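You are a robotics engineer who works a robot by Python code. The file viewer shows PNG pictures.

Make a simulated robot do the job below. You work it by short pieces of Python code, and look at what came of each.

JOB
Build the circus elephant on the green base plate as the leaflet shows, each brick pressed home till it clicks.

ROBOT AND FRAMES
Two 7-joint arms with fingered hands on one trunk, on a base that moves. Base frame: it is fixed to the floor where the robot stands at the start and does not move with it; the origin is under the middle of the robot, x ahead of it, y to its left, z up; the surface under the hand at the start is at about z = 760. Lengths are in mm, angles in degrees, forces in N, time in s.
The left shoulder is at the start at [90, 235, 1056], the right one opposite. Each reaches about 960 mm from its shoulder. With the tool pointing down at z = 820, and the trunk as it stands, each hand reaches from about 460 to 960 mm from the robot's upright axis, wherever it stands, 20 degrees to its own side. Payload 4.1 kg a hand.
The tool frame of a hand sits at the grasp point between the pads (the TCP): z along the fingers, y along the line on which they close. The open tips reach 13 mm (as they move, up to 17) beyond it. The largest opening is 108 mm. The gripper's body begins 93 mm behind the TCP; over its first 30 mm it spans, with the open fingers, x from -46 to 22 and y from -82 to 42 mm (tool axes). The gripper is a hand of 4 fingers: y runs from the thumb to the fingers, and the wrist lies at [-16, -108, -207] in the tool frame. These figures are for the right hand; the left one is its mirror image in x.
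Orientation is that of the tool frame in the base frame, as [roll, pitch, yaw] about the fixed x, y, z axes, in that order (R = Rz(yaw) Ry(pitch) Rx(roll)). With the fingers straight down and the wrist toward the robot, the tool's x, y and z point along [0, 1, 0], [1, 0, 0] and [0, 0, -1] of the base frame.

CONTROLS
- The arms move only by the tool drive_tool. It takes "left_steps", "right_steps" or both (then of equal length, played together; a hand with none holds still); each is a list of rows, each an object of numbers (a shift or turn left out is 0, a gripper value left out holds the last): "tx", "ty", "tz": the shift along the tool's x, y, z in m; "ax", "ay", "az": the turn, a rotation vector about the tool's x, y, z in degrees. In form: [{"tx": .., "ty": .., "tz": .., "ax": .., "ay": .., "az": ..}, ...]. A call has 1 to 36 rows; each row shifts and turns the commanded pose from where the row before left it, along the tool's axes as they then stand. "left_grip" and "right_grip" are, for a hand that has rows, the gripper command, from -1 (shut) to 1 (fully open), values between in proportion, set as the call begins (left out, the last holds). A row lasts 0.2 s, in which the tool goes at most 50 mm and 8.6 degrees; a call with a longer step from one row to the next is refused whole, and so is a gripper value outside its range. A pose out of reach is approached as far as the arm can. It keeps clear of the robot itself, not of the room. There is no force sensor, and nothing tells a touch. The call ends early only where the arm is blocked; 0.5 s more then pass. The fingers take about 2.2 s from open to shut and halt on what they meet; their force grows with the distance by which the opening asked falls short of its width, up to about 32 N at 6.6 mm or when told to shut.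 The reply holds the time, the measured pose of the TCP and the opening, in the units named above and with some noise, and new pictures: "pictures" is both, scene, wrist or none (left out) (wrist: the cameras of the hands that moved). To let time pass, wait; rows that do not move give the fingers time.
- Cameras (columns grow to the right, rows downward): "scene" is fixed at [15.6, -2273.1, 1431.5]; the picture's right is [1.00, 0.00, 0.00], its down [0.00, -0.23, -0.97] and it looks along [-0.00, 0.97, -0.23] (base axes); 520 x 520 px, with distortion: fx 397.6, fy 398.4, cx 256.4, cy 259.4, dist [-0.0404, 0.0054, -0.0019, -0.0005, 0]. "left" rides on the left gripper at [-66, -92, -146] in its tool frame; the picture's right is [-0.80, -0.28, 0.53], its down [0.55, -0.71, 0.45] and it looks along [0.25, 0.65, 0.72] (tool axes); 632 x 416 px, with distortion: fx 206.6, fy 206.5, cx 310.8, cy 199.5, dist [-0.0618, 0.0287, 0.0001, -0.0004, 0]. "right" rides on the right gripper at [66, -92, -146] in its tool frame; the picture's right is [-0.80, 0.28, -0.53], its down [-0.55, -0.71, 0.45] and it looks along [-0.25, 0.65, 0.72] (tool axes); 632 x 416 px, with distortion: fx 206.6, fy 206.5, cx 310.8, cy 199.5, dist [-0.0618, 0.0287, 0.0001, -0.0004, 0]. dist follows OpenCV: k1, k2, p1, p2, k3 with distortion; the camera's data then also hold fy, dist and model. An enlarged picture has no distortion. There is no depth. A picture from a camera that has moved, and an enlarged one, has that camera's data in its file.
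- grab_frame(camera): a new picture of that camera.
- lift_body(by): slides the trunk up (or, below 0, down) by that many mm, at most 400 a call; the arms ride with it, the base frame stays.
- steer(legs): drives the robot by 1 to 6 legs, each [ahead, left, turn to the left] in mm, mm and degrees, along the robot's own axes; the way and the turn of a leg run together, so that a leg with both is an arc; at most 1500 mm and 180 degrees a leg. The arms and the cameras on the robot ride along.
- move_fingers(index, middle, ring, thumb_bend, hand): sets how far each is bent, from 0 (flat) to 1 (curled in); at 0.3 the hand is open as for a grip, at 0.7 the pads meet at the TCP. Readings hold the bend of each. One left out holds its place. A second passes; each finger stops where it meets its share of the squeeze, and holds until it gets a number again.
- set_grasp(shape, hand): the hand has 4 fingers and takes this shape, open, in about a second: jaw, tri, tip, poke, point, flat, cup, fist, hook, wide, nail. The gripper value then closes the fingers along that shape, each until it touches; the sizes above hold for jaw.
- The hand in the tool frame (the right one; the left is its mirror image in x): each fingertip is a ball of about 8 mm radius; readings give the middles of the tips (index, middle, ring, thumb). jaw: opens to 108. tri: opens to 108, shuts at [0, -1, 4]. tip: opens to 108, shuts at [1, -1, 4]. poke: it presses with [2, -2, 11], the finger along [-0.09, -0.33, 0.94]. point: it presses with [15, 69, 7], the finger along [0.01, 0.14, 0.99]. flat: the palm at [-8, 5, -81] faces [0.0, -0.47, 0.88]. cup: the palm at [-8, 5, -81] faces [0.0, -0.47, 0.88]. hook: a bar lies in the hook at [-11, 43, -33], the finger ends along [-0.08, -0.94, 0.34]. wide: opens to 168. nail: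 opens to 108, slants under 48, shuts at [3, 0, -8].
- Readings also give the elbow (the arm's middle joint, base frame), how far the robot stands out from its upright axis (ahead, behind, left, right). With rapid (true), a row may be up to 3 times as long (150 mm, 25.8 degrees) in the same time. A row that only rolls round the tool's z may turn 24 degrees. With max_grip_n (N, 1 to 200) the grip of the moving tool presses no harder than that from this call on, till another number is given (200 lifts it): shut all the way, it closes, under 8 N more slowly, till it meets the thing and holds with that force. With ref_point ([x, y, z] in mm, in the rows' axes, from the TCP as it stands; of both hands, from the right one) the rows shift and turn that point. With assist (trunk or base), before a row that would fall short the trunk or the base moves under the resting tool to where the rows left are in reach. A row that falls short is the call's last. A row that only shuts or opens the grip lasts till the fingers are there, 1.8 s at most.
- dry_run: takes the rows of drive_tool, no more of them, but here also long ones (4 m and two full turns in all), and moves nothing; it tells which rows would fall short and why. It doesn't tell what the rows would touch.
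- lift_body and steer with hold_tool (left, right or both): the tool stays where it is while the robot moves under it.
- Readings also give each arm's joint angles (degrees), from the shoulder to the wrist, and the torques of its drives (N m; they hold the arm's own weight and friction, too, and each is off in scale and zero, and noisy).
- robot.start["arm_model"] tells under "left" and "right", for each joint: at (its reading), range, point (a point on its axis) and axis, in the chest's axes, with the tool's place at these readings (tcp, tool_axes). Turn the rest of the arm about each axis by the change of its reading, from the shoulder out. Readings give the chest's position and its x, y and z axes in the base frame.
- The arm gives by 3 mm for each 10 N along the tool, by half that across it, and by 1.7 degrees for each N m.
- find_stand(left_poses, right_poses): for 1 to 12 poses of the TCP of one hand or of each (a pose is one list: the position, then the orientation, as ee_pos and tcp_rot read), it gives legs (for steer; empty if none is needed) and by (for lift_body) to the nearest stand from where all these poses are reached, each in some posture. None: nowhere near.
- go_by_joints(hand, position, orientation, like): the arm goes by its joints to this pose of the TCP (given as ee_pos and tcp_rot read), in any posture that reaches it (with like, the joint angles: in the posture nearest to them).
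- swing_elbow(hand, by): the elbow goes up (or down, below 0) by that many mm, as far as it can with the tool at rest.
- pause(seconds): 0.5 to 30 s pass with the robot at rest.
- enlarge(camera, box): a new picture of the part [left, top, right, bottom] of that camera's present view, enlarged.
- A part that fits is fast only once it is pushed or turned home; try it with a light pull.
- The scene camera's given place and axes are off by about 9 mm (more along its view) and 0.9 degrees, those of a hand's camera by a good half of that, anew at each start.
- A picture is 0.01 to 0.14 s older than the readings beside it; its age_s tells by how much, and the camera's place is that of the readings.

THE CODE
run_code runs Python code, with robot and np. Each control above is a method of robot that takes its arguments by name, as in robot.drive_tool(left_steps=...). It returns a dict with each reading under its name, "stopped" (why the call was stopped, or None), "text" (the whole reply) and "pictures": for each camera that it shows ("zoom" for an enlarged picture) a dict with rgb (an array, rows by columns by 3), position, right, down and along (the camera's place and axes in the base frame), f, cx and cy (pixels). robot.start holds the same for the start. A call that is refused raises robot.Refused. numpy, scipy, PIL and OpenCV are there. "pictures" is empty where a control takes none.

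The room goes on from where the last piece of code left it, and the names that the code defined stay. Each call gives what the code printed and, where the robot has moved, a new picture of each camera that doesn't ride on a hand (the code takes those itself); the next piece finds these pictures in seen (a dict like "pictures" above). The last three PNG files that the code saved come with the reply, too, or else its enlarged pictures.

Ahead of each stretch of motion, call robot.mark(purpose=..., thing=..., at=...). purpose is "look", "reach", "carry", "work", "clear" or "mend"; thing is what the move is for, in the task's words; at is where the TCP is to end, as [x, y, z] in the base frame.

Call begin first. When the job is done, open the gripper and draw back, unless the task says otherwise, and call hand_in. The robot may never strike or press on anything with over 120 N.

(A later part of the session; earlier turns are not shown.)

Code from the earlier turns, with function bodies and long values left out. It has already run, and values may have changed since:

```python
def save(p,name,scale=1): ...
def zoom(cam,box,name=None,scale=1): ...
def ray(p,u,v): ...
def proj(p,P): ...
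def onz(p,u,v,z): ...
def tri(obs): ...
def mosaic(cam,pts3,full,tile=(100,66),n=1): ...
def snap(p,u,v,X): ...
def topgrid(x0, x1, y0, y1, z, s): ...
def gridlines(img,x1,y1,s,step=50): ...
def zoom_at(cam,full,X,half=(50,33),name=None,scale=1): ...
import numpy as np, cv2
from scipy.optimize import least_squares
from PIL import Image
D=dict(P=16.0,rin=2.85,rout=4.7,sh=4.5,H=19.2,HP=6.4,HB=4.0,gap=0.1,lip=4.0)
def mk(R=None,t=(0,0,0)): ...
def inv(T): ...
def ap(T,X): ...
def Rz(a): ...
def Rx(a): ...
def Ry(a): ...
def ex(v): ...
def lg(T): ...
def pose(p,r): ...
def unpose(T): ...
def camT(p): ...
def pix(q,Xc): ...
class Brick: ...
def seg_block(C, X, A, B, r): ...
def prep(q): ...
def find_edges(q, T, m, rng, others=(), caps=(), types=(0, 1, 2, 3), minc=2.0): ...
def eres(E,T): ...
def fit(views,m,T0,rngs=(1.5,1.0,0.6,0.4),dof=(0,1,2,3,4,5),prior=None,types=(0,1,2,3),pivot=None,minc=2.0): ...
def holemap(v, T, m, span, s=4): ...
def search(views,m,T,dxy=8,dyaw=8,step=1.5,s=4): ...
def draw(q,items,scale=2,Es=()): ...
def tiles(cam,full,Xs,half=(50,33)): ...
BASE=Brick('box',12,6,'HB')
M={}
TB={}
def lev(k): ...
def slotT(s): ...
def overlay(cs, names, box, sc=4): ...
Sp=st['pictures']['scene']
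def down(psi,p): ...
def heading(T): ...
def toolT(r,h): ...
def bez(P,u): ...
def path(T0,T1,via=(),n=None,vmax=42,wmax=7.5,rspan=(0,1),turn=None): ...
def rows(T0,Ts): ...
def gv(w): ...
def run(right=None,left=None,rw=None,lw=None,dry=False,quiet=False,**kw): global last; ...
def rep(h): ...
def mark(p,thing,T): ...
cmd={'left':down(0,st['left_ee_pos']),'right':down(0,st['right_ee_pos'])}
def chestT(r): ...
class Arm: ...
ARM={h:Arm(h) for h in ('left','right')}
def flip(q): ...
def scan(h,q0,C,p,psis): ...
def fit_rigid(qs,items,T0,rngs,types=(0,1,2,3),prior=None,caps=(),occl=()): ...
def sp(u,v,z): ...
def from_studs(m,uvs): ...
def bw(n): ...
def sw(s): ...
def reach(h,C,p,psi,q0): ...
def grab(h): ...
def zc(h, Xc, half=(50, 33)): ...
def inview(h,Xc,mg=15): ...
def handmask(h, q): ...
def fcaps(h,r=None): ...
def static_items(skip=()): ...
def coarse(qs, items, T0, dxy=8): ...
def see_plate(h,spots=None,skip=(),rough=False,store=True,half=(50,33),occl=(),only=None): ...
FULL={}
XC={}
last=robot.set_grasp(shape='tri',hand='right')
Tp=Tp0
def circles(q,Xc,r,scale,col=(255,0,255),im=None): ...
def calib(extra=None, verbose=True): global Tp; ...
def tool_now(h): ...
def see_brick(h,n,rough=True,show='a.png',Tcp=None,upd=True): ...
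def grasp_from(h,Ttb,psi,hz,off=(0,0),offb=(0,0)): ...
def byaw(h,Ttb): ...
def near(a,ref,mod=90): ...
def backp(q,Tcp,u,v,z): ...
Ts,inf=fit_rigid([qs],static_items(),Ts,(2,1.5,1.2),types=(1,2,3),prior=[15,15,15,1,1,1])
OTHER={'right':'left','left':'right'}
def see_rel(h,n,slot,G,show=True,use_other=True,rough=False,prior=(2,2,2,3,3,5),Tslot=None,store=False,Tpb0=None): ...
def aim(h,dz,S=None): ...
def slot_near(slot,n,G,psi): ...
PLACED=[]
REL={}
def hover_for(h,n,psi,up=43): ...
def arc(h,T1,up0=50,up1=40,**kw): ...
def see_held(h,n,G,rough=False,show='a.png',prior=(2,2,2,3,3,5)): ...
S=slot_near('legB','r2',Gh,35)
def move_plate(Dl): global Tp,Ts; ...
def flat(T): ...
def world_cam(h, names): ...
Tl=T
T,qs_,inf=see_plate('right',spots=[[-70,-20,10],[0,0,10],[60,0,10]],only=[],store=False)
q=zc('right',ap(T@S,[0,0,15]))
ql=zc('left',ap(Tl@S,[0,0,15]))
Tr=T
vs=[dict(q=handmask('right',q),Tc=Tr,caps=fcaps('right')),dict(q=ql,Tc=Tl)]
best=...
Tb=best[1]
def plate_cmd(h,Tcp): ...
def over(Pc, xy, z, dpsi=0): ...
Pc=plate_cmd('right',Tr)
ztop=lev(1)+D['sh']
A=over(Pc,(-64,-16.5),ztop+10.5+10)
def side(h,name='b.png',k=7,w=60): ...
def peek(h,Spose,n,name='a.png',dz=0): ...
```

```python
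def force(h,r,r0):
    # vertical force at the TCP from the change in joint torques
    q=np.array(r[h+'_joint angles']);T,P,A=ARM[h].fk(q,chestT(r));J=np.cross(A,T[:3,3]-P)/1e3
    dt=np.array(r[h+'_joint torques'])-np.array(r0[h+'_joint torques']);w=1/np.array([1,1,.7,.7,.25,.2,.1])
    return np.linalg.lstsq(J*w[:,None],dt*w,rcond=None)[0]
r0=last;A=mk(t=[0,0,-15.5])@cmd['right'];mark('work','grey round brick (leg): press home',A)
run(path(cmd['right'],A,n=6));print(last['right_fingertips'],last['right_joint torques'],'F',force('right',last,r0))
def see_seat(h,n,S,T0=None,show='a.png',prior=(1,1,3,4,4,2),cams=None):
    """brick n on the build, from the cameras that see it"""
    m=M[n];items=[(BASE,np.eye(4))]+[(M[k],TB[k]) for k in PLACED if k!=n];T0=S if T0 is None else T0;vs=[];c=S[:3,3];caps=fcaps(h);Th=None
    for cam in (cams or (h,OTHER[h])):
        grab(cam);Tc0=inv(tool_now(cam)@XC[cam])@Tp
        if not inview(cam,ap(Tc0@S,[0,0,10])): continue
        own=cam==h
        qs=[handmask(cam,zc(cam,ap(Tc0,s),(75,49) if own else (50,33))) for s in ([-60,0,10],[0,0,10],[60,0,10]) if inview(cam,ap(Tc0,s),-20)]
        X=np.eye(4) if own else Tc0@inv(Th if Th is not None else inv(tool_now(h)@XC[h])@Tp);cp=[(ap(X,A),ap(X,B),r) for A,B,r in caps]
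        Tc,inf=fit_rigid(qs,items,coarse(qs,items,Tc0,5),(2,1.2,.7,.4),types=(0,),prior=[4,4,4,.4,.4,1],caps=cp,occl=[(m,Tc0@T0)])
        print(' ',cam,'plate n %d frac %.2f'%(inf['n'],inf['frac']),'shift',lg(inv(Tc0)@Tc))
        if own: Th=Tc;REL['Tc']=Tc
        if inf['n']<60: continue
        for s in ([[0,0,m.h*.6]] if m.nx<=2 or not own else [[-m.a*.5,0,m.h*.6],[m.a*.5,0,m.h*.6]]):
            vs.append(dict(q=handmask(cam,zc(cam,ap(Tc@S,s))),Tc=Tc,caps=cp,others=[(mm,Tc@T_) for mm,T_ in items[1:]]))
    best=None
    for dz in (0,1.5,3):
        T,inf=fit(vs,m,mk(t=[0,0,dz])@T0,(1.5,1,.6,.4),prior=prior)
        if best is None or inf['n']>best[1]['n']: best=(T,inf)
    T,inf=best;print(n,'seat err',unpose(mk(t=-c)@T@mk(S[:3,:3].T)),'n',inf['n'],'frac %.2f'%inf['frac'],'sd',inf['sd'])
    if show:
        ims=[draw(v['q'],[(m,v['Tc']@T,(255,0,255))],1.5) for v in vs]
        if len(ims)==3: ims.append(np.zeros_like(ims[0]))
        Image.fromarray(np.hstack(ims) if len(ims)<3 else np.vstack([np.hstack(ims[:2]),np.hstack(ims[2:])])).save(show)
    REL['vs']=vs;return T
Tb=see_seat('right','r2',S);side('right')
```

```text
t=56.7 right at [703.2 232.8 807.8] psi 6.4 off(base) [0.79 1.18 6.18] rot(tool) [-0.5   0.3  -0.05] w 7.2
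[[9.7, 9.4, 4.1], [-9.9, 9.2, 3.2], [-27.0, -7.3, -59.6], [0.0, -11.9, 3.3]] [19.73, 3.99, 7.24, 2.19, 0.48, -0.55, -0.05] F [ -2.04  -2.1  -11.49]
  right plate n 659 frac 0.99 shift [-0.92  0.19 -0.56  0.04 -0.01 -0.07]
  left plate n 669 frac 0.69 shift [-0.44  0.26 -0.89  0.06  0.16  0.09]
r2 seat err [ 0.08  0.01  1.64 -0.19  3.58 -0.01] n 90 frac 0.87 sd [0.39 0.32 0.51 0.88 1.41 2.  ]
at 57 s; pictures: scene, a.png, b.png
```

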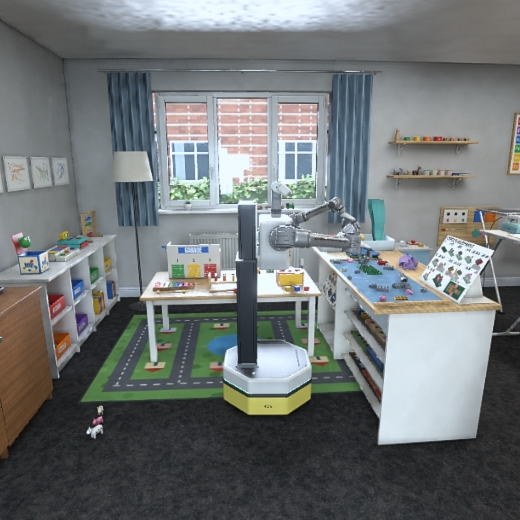

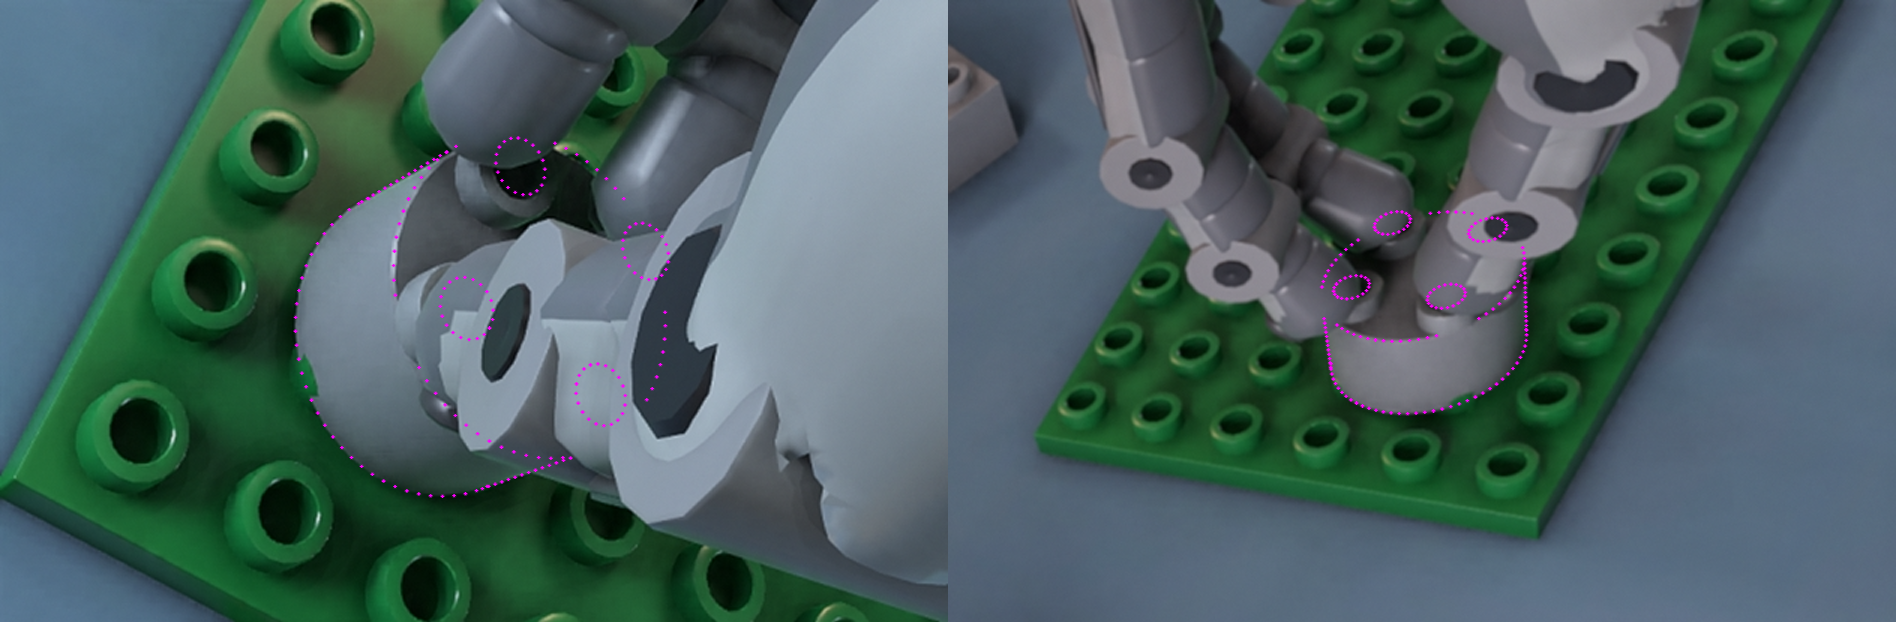

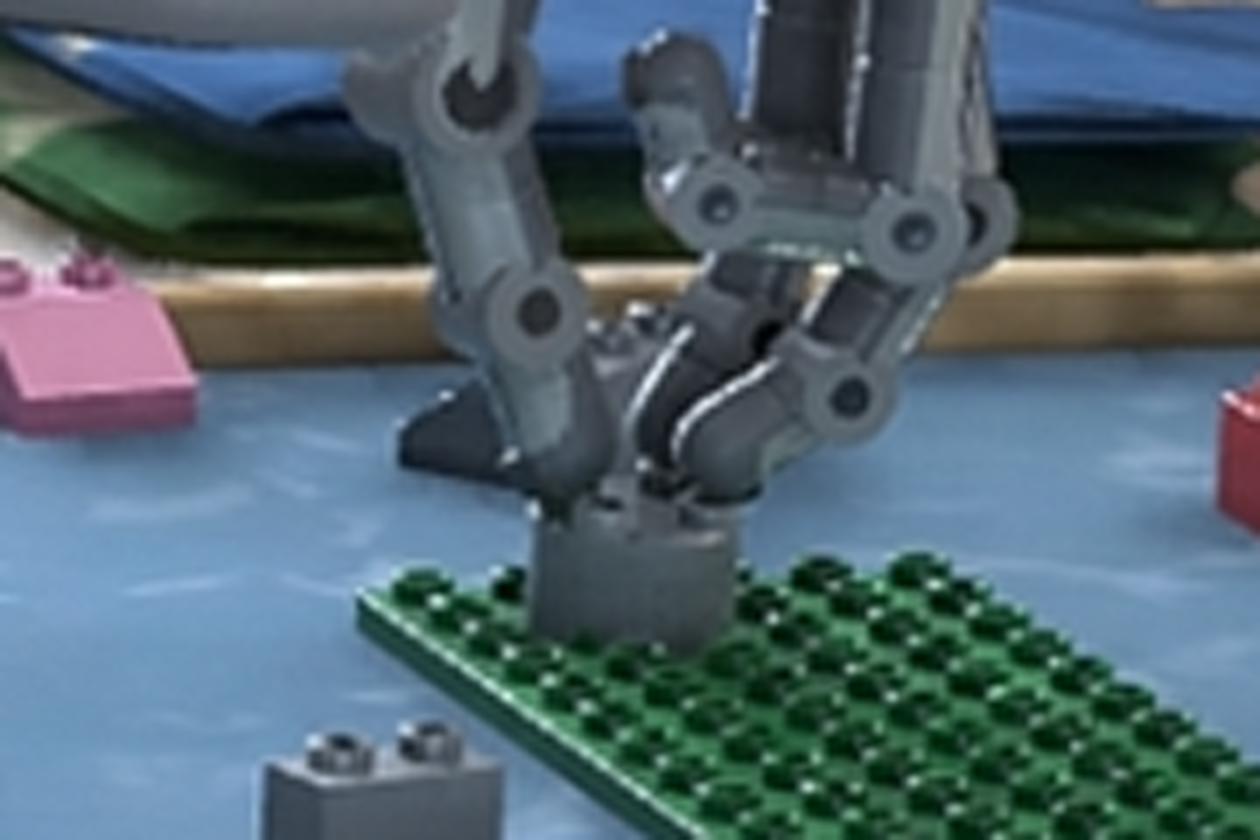

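```python
A=mk(t=[0,0,-5])@cmd['right']
run(path(cmd['right'],A,n=3));print(last['right_fingertips'],last['right_joint torques'],'F',force('right',last,r0))
Tb=see_seat('right','r2',S);side('right')
```

```text
t=57.9 right at [703.6 231.3 806.3] psi 6.5 off(base) [ 1.19 -0.32  9.68] rot(tool) [-0.8   0.3  -0.15] w 7.7
[[9.7, 9.4, 4.1], [-9.7, 8.7, 2.4], [-27.0, -7.3, -59.6], [0.0, -11.9, 3.3]] [16.76, 2.07, 5.86, 3.05, 1.86, -0.2, 0.02] F [ -4.03  -0.55 -17.19]
  right plate n 666 frac 0.99 shift [-0.89 -0.08  0.2   0.04 -0.   -0.01]
  left plate n 671 frac 0.68 shift [-0.45  0.18 -0.76  0.04  0.14  0.1 ]
r2 seat err [ 0.16  0.12  0.26 -0.09  0.6  -0.07] n 105 frac 0.90 sd [0.3  0.21 0.42 0.51 1.05 1.96]
at 58 s; pictures: scene, a.png, b.png
```

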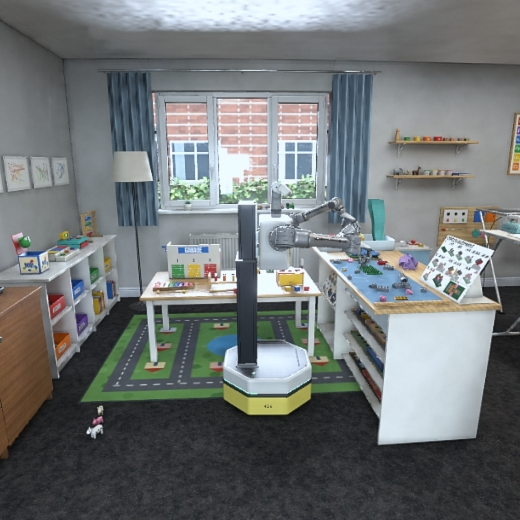

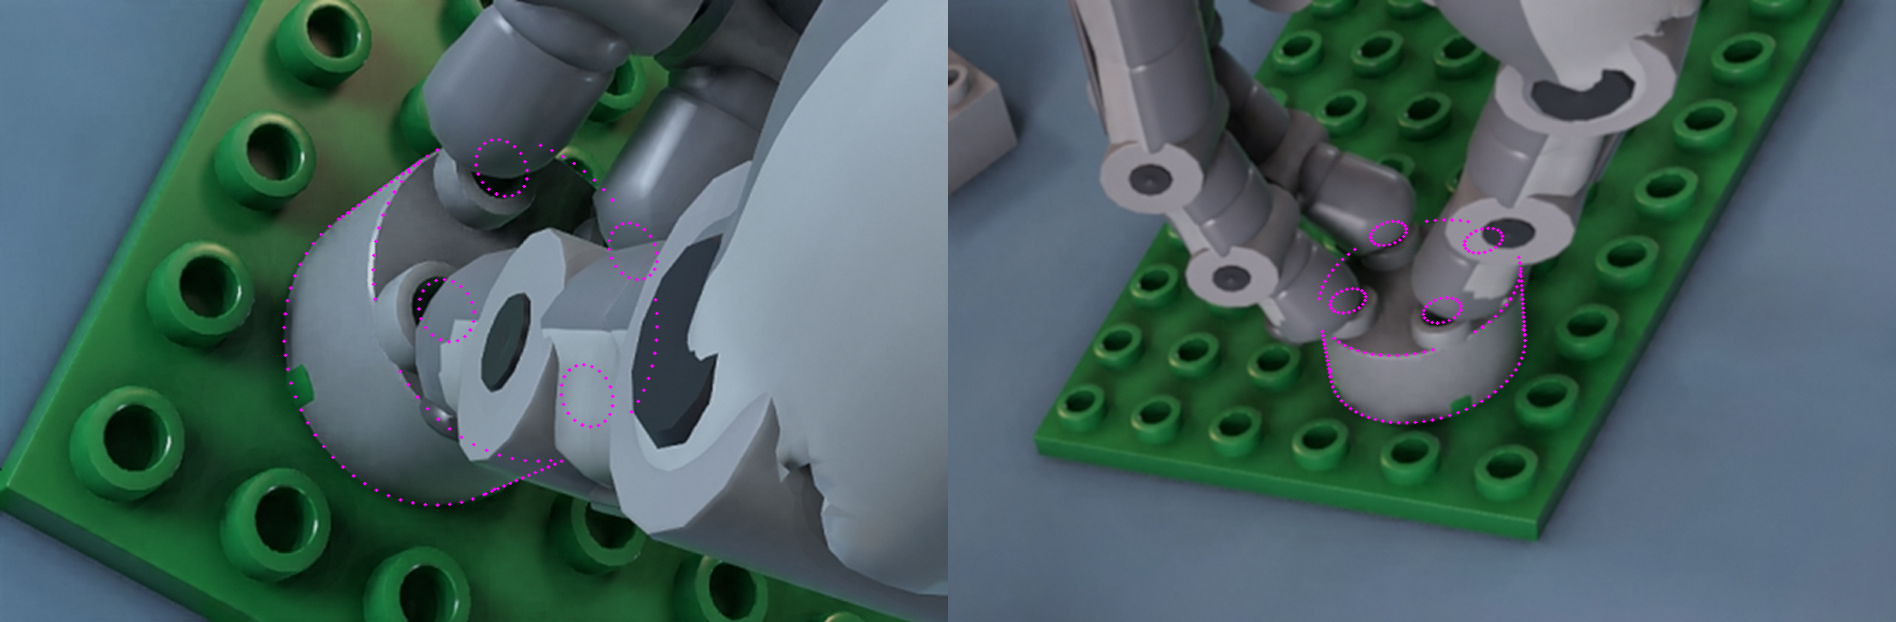

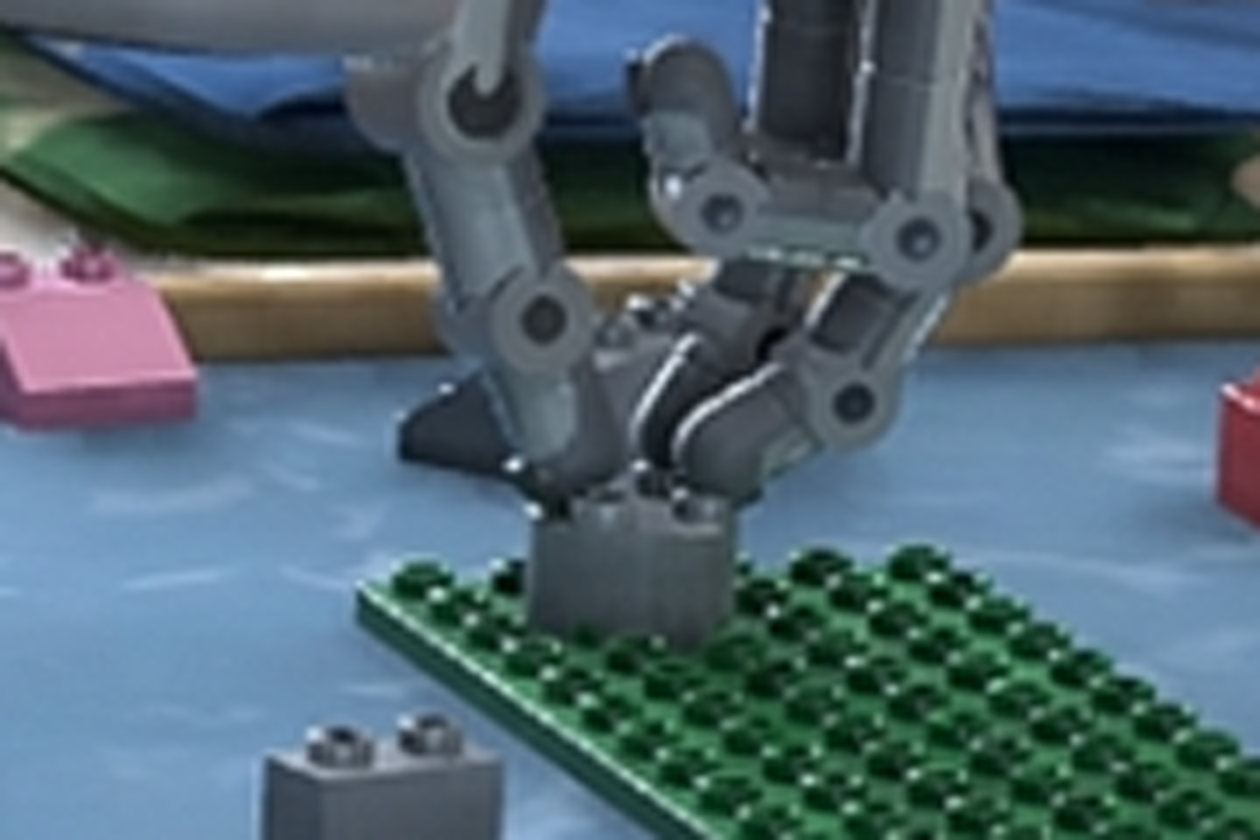

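```python
qa=REL['vs'][0]['q'];Tca=REL['vs'][0]['Tc']
A=mk(t=[0,0,-3.5])@cmd['right']
run(path(cmd['right'],A,n=2));print(last['right_fingertips'],last['right_joint torques'],'F',force('right',last,r0))
Tb=see_seat('right','r2',S,show=None)
qb=REL['vs'][0]['q'];Tcb=REL['vs'][0]['Tc']
def patch(q,Tc,X,r=55,k=7):
    u,v=pix(q,ap(Tc,X));Mx=np.array([[k,0,-k*(u-r)],[0,k,-k*(v-r)]]);return cv2.warpAffine(q['rgb'],Mx,(2*r*k,2*r*k),flags=cv2.INTER_CUBIC)
X=[-64-11.3,-16-11.3,D['HB']+2]
Image.fromarray(np.hstack([patch(qa,Tca,X),patch(qb,Tcb,X)])).save('a.png')
```

```text
t=58.6 right at [703.6 231.5 806.1] psi 6.5 off(base) [ 1.19 -0.12 12.98] rot(tool) [-0.8   0.3  -0.15] w 7.7
[[9.7, 9.4, 4.1], [-8.6, 9.9, 1.9], [-27.0, -7.3, -59.6], [0.0, -11.9, 3.3]] [13.99, 0.65, 3.6, 2.97, 2.96, -0.26, -0.13] F [ -5.14  -0.84 -22.91]
  right plate n 673 frac 0.99 shift [-0.8  -0.16  0.16  0.03  0.01 -0.03]
  left plate n 685 frac 0.67 shift [-0.28  0.5  -0.87  0.08  0.12  0.1 ]
r2 seat err [ 0.14  0.12  0.29 -0.04  0.6  -0.05] n 103 frac 0.90 sd [0.32 0.21 0.42 0.52 1.11 1.97]
at 59 s; pictures: scene, a.png
```

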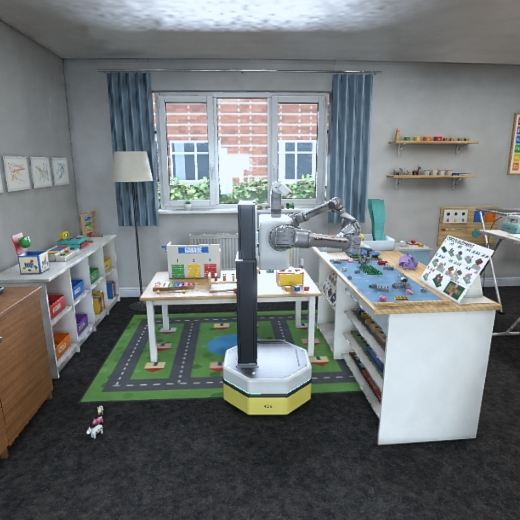

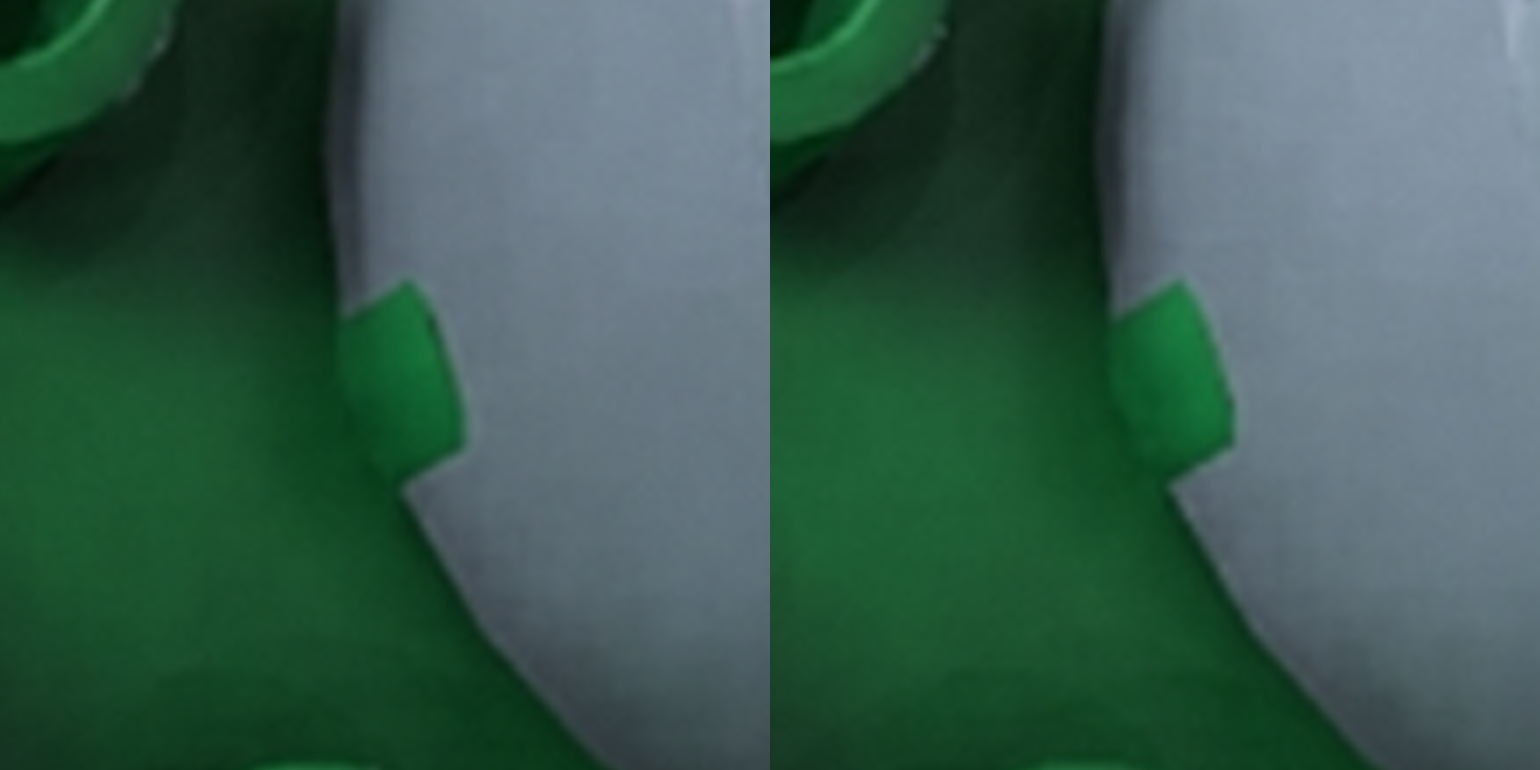

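```python
PLACED.append('r2');TB['r2']=S;o=calib()
Hv=hover_for('right','r3',28,46);P=arc('right',Hv,70,50);print(len(P),run(P,dry=True)[:60])
mark('reach','grey round brick (leg)',Hv)
run(P[:3],quiet=True)   # off the brick before the fingers spread
run(P[3:],rw=48,max_grip_n=12);print(last['right_fingertips'])
Ttb=see_brick('right','r3');print('brick in tool',unpose(Ttb));save(FULL['right'],'b.png',2)
```

```text
plate [725.11 167.96 767.49   0.     0.06 -83.75] sd [0.85 0.87 3.25 0.08] rms 0.5867536085131664 left-right [ 0.19 -0.06 -0.24]
right [  62.62  -87.83 -142.68] [-0.32  0.27  0.09] sd [2.   1.52 2.39 0.08 0.07 0.08]
left [ -65.2   -95.65 -150.55] [ 0.29 -0.25 -0.3 ] sd [1.9  1.87 2.57 0.11 0.11 0.12]
15 every row is in reach
right fingertips at the last pose, as 
t=62.4 right at [ 821.8 -241.2  812.2] psi 28.1 off(base) [ 1.62 -1.61 -0.86] rot(tool) [-0.3  0.1 -0.1] w 44.3
[[10.0, 30.9, 3.9], [-8.7, 31.2, 5.1], [-27.0, -7.3, -59.6], [-2.9, -32.5, 2.5]]
r3 n 153 rms 0.46 frac 0.93 vs predicted [-0.86 -1.9  -0.38 -0.    0.05  0.09] sd [0.26 0.16 0.48 0.18 0.18 0.38]
brick in tool [ -0.49  -0.99  45.48 179.9   -0.36  89.69]
at 62 s; pictures: scene, a.png, b.png
```

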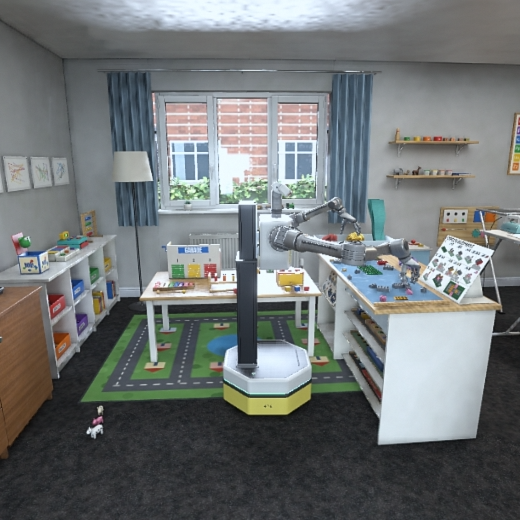

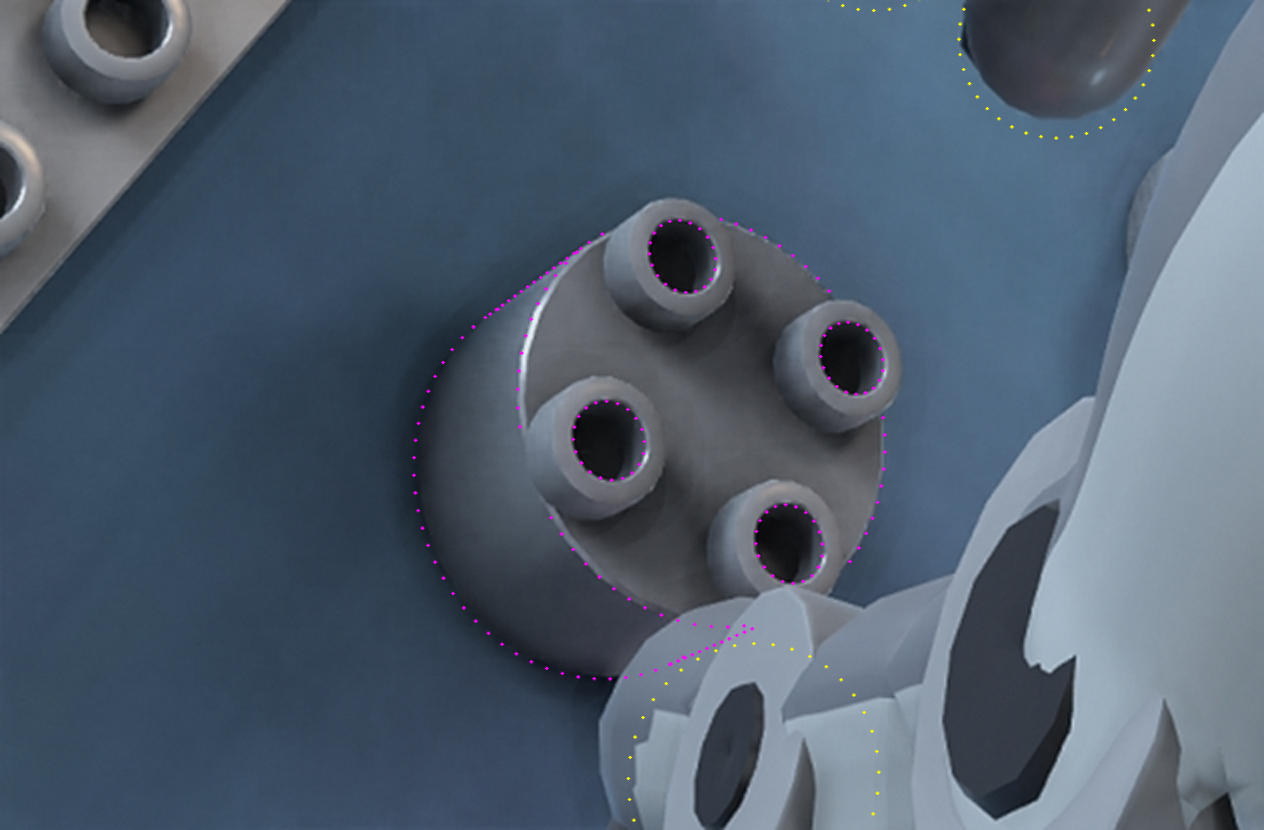

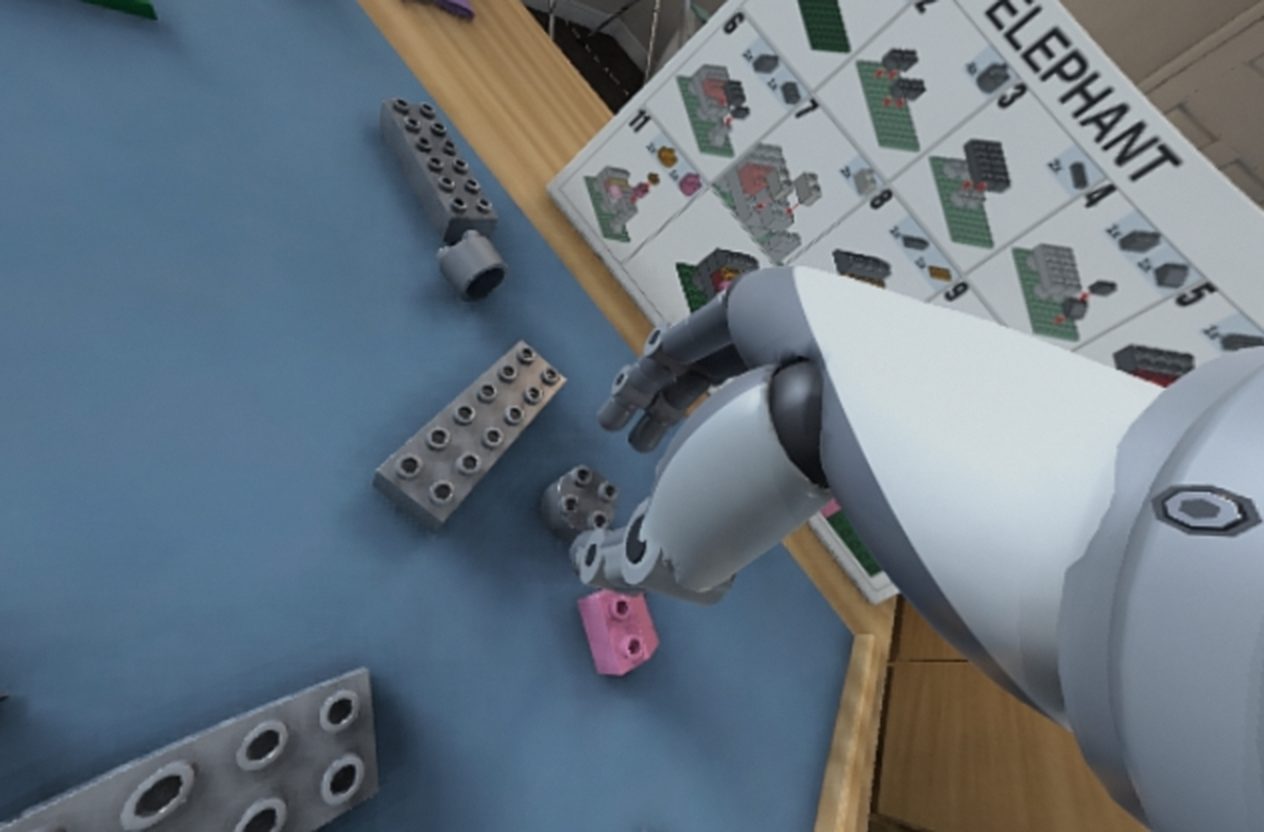

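```python
h='right';Tc=inv(tool_now(h)@XC[h])@Tp
def fit_dims(qs,kind,nx,ny,T,keys,hk='H'):
    m=Brick(kind,nx,ny,hk);T,_=fit([dict(q=q,Tc=np.eye(4)) for q in qs],m,T,(2,1.2,.7,.5),prior=[5,5,5,2,2,5])
    Es=[find_edges(q,T,m,0.6) for q in qs];D0=dict(D);h0=D0[hk];a0,b0=m.a,m.b
    def warp(E,d):
        p=E['pts'].copy();hole=E['typ']==0
        c=m.studs[np.argmin(np.linalg.norm(p[:,None,:2]-m.studs[None,:,:2],axis=2),1)]
        p[hole,:2]=c[hole,:2]+(p[hole,:2]-c[hole,:2])*d['rin']/D0['rin'];p[hole,2]=d[hk]+d['sh']
        p[~hole,0]*=(a0+D0['gap']-d['gap'])/a0;p[~hole,1]*=(b0+D0['gap']-d['gap'])/b0;p[~hole,2]*=d[hk]/h0
        return dict(E,pts=p)
    def f(x):
        d=dict(D0);d.update({k:D0[k]+v for k,v in zip(keys,x[6:])});return np.concatenate([eres(warp(E,d),T@ex(x[:6])) for E in Es])
    o=least_squares(f,np.zeros(6+len(keys)),loss='cauchy',f_scale=0.4);print({k:round(D0[k]+v,2) for k,v in zip(keys,o.x[6:])},'rms',np.median(np.abs(o.fun)),len(o.fun))
for n in ('b26b',):
    fit_dims([zc(h,ap(Tc@TB[n],[x,0,10])) for x in (-28,28)],'box',6,2,Tc@TB[n],['rin','sh','H','gap'])
fit_dims([zc(h,ap(Tc@TB['b26a'],[0,0,10]))],'box',6,2,Tc@TB['b26a'],['rin','sh','H','gap'])
q=zc(h,ap(inv(XC[h])@Ttb,[0,0,12]));fit_dims([q],'round',2,2,inv(XC[h])@Ttb,['rin','sh','H','gap'])
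qr1=zoom('right',[190,100,290,166],'b.png',2);Tcr1=Tc.copy()
```

```text
{'rin': np.float64(2.93), 'sh': np.float64(4.0), 'H': np.float64(18.71), 'gap': np.float64(0.26)} rms 0.25361715311951116 652
{'rin': np.float64(2.89), 'sh': np.float64(4.23), 'H': np.float64(18.8), 'gap': np.float64(0.28)} rms 0.14010619858586965 436
{'rin': np.float64(2.9), 'sh': np.float64(4.27), 'H': np.float64(18.29), 'gap': np.float64(0.24)} rms 0.13103543430483489 172
at 62 s; pictures: b.png
```

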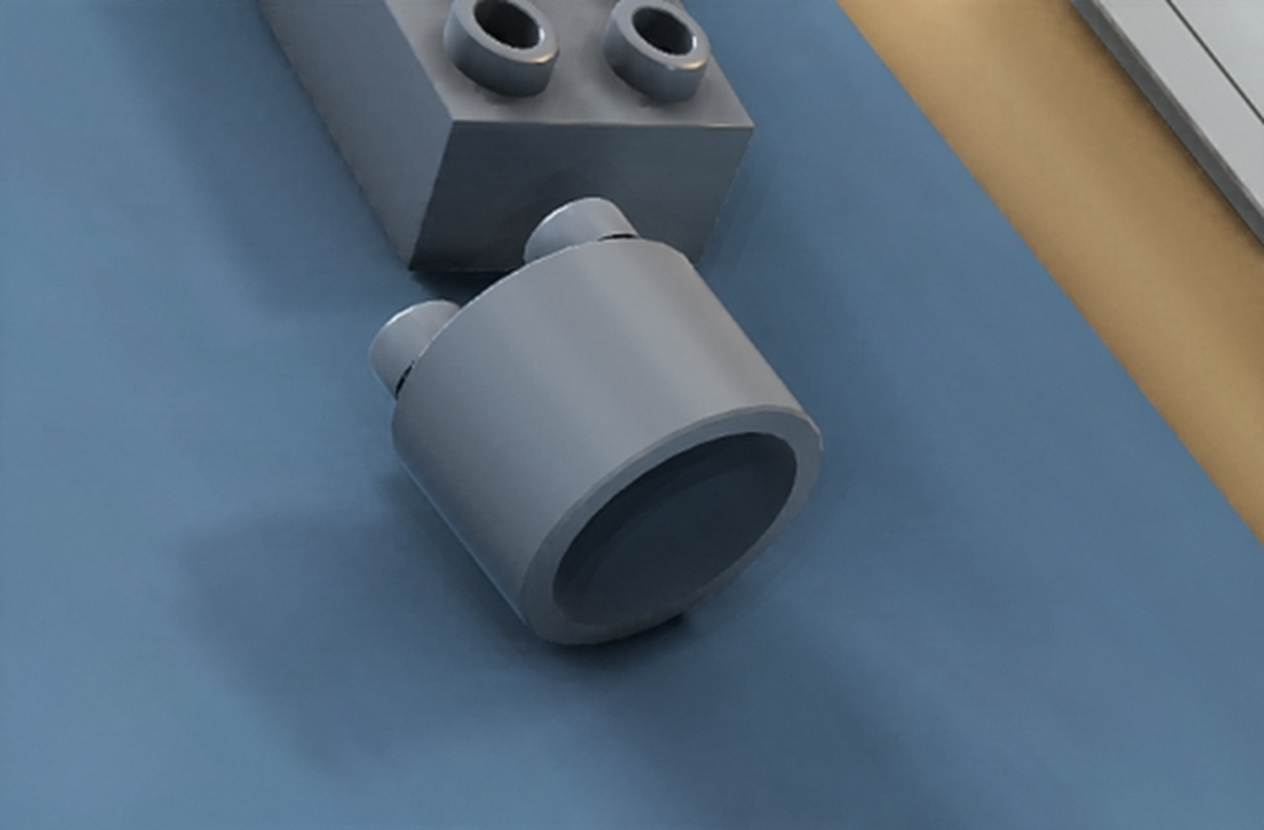

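```python
D.update(rin=2.9,gap=0.26)
def rebuild(m,z0):
    m.build();m.pts[m.pts[:,2]<z0,2]=z0
for n in M: rebuild(M[n],0.8 if M[n].kind=='round' else 0.4)
BASE.build()
def pick(h,n,Ttb,psi,hz,w,off=(0,0),offb=(0,0),tol=2.5,nrow=4,**kw):
    G=grasp_from(h,Ttb,psi,hz,off=off,offb=offb);TB[n]=inv(Tp)@tool_now(h)@Ttb;want=inv(G)@cmd[h]@Ttb
    mark('reach',NAME[n],G)
    run(**{h:path(cmd[h],G,n=nrow)})
    Ttb=see_brick(h,n,show='b.png');e=Ttb[:3,3]-want[:3,3];print('brick in tool',unpose(Ttb),'off',e)
    if np.hypot(e[0],e[1])>tol or abs(e[2])>2: print('NOT CLOSED');return Ttb,False
    run(**{h:[cmd[h]],h[0]+'w':w},**kw);print(last[h+'_fingertips'])
    G2,inf=see_held(h,n,Ttb,rough=True,prior=(4,4,1.5,2,2,5));return G2,inf['frac']>0.5
NAME={'r1':'grey round brick (leg)','r2':'grey round brick (leg)','r3':'grey round brick (leg)','r4':'grey round brick (leg)','b26a':'grey 2x6 brick (body)','b26b':'grey 2x6 brick (body)','s22':'grey 2x2 slope (trunk tip)','g12a':'grey 1x2 brick (trunk)','g12b':'grey 1x2 brick (trunk)','g24a':'grey 2x4 brick (head)','g24b':'grey 2x4 brick (back)','red':'red 2x4 brick','w1':'white 1x2 brick','w2':'white 1x2 brick','s24':'grey 2x4 slope (rump)','g23':'grey 2x3 brick (neck)','ps1':'pink slope (ear)','ps2':'pink slope (ear)','yr':'yellow round plate (hat)','pr':'pink round brick (hat)','yp':'yellow 2x4 plate'}
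Ttb=see_brick('right','r3',show=None)
Gh,ok=pick('right','r3',Ttb,near(byaw('right',Ttb),28),17.5,26,off=(-0.7,-0.5))
```

```text
r3 n 152 rms 0.26 frac 0.92 vs predicted [-0.76 -1.92 -0.48 -0.01  0.01  0.1 ] sd [0.24 0.15 0.44 0.18 0.18 0.35]
t=63.7 right at [ 819.5 -242.2  785.3] psi 28.5 off(base) [-0.02 -0.89  0.32] rot(tool) [-0.2   0.2  -0.18] w 44.3
r3 n 169 rms 0.31 frac 0.96 vs predicted [-0.36  0.18  0.67 -0.    0.03 -0.06] sd [0.2  0.13 0.33 0.16 0.17 0.33]
brick in tool [  0.41   0.93  17.72 179.86  -0.25  90.08] off [-0.29  0.43  0.22]
t=65.2 right at [ 819.6 -242.2  785.5] psi 28.5 off(base) [ 0.08 -0.89  0.52] rot(tool) [-0.2   0.2  -0.18] w 23.1
[[9.4, 18.5, 4.0], [-9.6, 19.0, 4.3], [-26.4, -6.8, -65.2], [0.1, -18.2, 2.8]]
r3 in tool [  2.29   2.13  17.04 179.99  -4.05  92.67] n 98 frac 0.90 slip [ 1.19  1.88  0.69  0.23  3.8  -2.58]
at 65 s; pictures: scene, b.png, a.png
```

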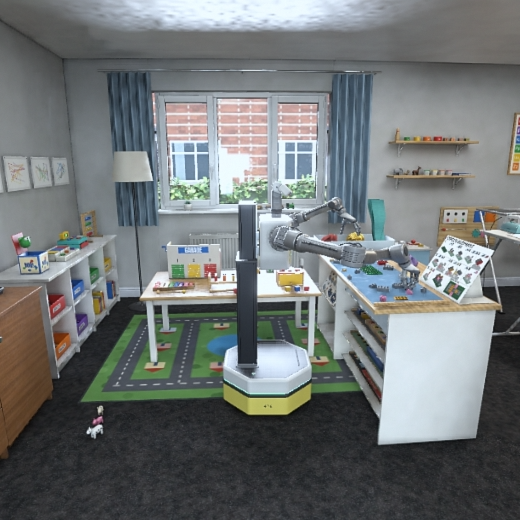

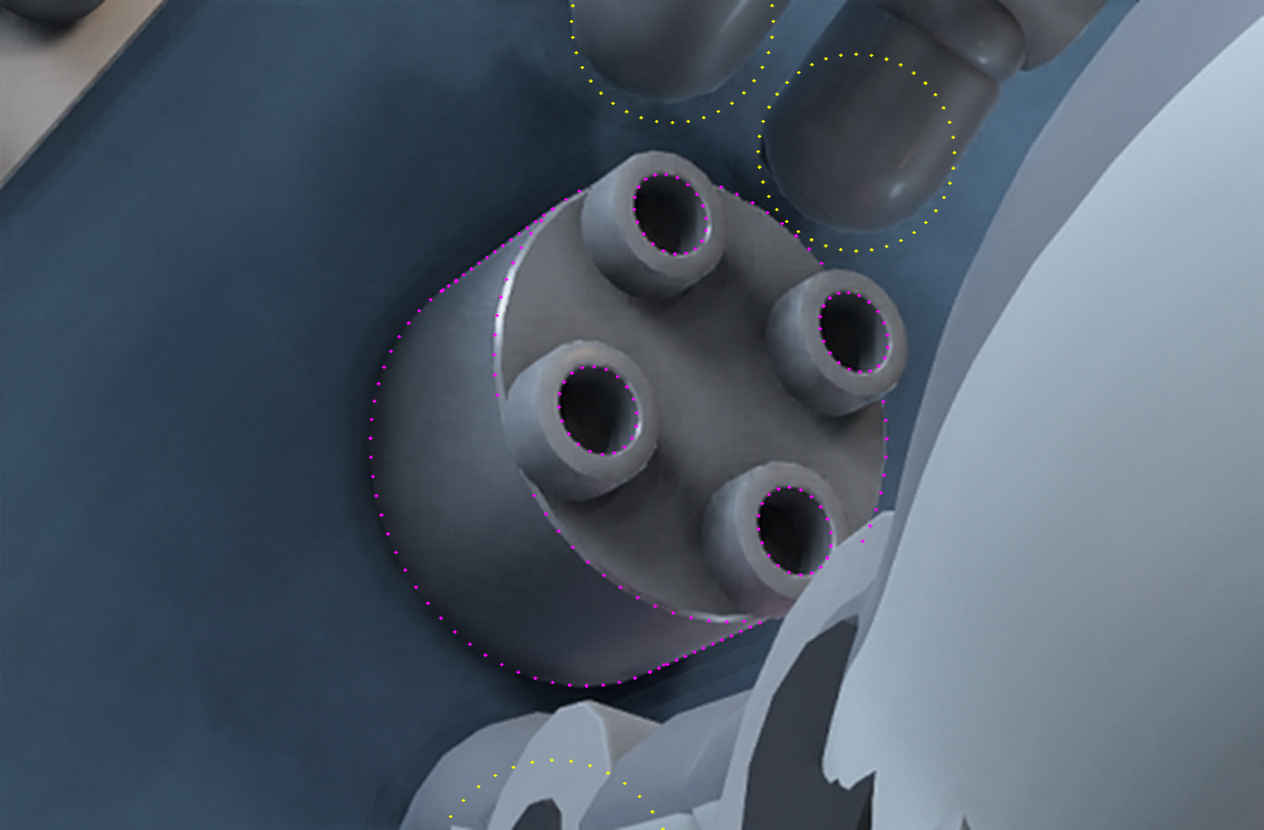

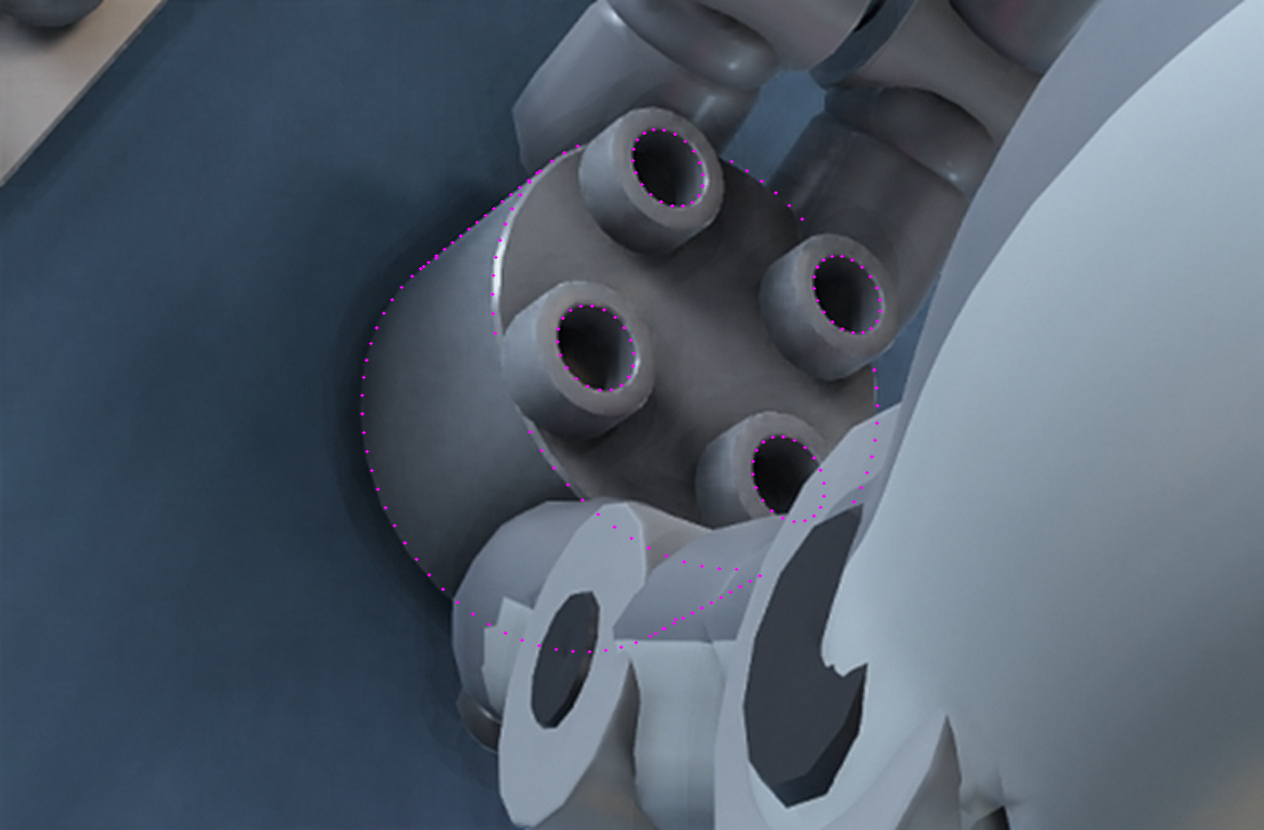

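```python
def carry(h,n,slot,G,psi,dz=10,off=(0,0),up0=60,up1=70,vmax=42,via=None,rspan=(0,1),go=True,**kw):
    S=slot_near(slot,n,G,psi);Hv=Tp@mk(t=[off[0],off[1],dz])@S@inv(G);p0=cmd[h][:3,3];p1=Hv[:3,3]
    P=path(cmd[h],Hv,via or [p0+[0,0,up0],p1+[0,0,up1],p1+[0,0,up1*.6]],vmax=vmax,rspan=rspan)
    t=run(**{h:P},dry=True);print(len(P),'psi %.1f'%heading(Hv),t.split('\n')[0]);ok=t.startswith('every row')
    c=clearance(h,P,n,G);print('clearance on the way',c)
    if not ok or not go: return S,False
    mark('carry',NAME[n],Hv);run(**{h:P},**kw);print(last[h+'_fingertips']);return S,True
def sdist(m,X):
    # distance of points (brick frame) to the brick with its studs, roughly
    if m.kind=='round': dxy=np.hypot(X[:,0],X[:,1])-m.a
    else: q=np.abs(X[:,:2])-[m.a,m.b];dxy=np.linalg.norm(np.maximum(q,0),axis=1)+np.minimum(q.max(1),0)
    dz=np.maximum(X[:,2]-m.h,-X[:,2]);d=np.hypot(np.maximum(dxy,0),np.maximum(dz,0))+np.minimum(np.maximum(dxy,dz),0)
    if m.kind=='slope':
        nn,oo=m.planes[4];d=np.maximum(d,X@nn-oo)
    r=np.linalg.norm(X[:,None,:2]-m.studs[None,:,:2],axis=2).min(1)-D['rout'];z=np.maximum(X[:,2]-m.h-D['sh'],m.h-X[:,2])
    return np.minimum(d,np.hypot(np.maximum(r,0),np.maximum(z,0)))
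def clearance(h,P,n=None,G=None,tips=None,skip=()):
    """least distance of fingertips (and held brick) to the other bricks, row by row"""
    tips=np.array(last[h+'_fingertips'] if tips is None else tips);tips=tips[tips[:,2]>-25];out=[];Pi=inv(Tp);T0=cmd[h]
    for T in P:
        best=(999,'')
        for f in (.33,.66,1):
            Tt=Pi@T0@ex(lg(inv(T0)@T)*f)
            for k,(m,Tb) in [('plate',(BASE,np.eye(4)))]+[(k,(M[k],TB[k])) for k in TB if k!=n and k not in skip]:
                if np.linalg.norm(Tb[:2,3]-Tt[:2,3])>200: continue
                X=inv(Tb)@Tt;best=min(best,(sdist(m,ap(X,tips)).min()-7.5,'tip-'+k))
                if G is not None: best=min(best,(sdist(m,ap(X@G,M[n].pts[M[n].typ>0])).min(),k))
        out.append('%s:%.0f'%(best[1],best[0]) if best[0]<25 else '-');T0=T
    return ' '.join(out)
S,ok=carry('right','r3','legA',Gh,96,dz=10,off=(0,3),up1=80)
if ok: T,Gh=see_rel('right','r3','legA',Gh,Tslot=S,rough=True,store=True)
```

```text
15 psi 98.9 every row is in reach
clearance on the way tip-b26b:17 b26b:3 b26b:8 b26b:18 - - - - - - - - - r2:8 r2:4
t=68.7 right at [739.1 231.7 799.6] psi 99.0 off(base) [-0.66  1.03 -0.6 ] rot(tool) [-0.3  -0.01 -0.09] w 23.8
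[[9.6, 20.7, 4.7], [-10.3, 21.0, 4.1], [-27.1, -7.5, -60.1], [-1.5, -20.6, 3.7]]
plate n 1349 frac 0.99 shift [-0.3  -0.18 -0.51 -0.12 -0.01 -0.04]  | other: plate n 1425 frac 0.93
 own view: err [-2.71  2.94  9.43 -0.62  1.38  0.89] n 29 frac 0.24 sd [0.79 0.37 1.17 0.78 1.04 1.27]
 both    : err [-3.32  3.04  8.65 -1.1   1.37  1.22] n 43 frac 0.25 sd [0.25 0.16 0.41 0.65 0.83 1.11]
 slip in hand [ 3.72  0.75 -1.01  1.22 -1.09  1.18]
at 69 s; pictures: scene, a.png
```

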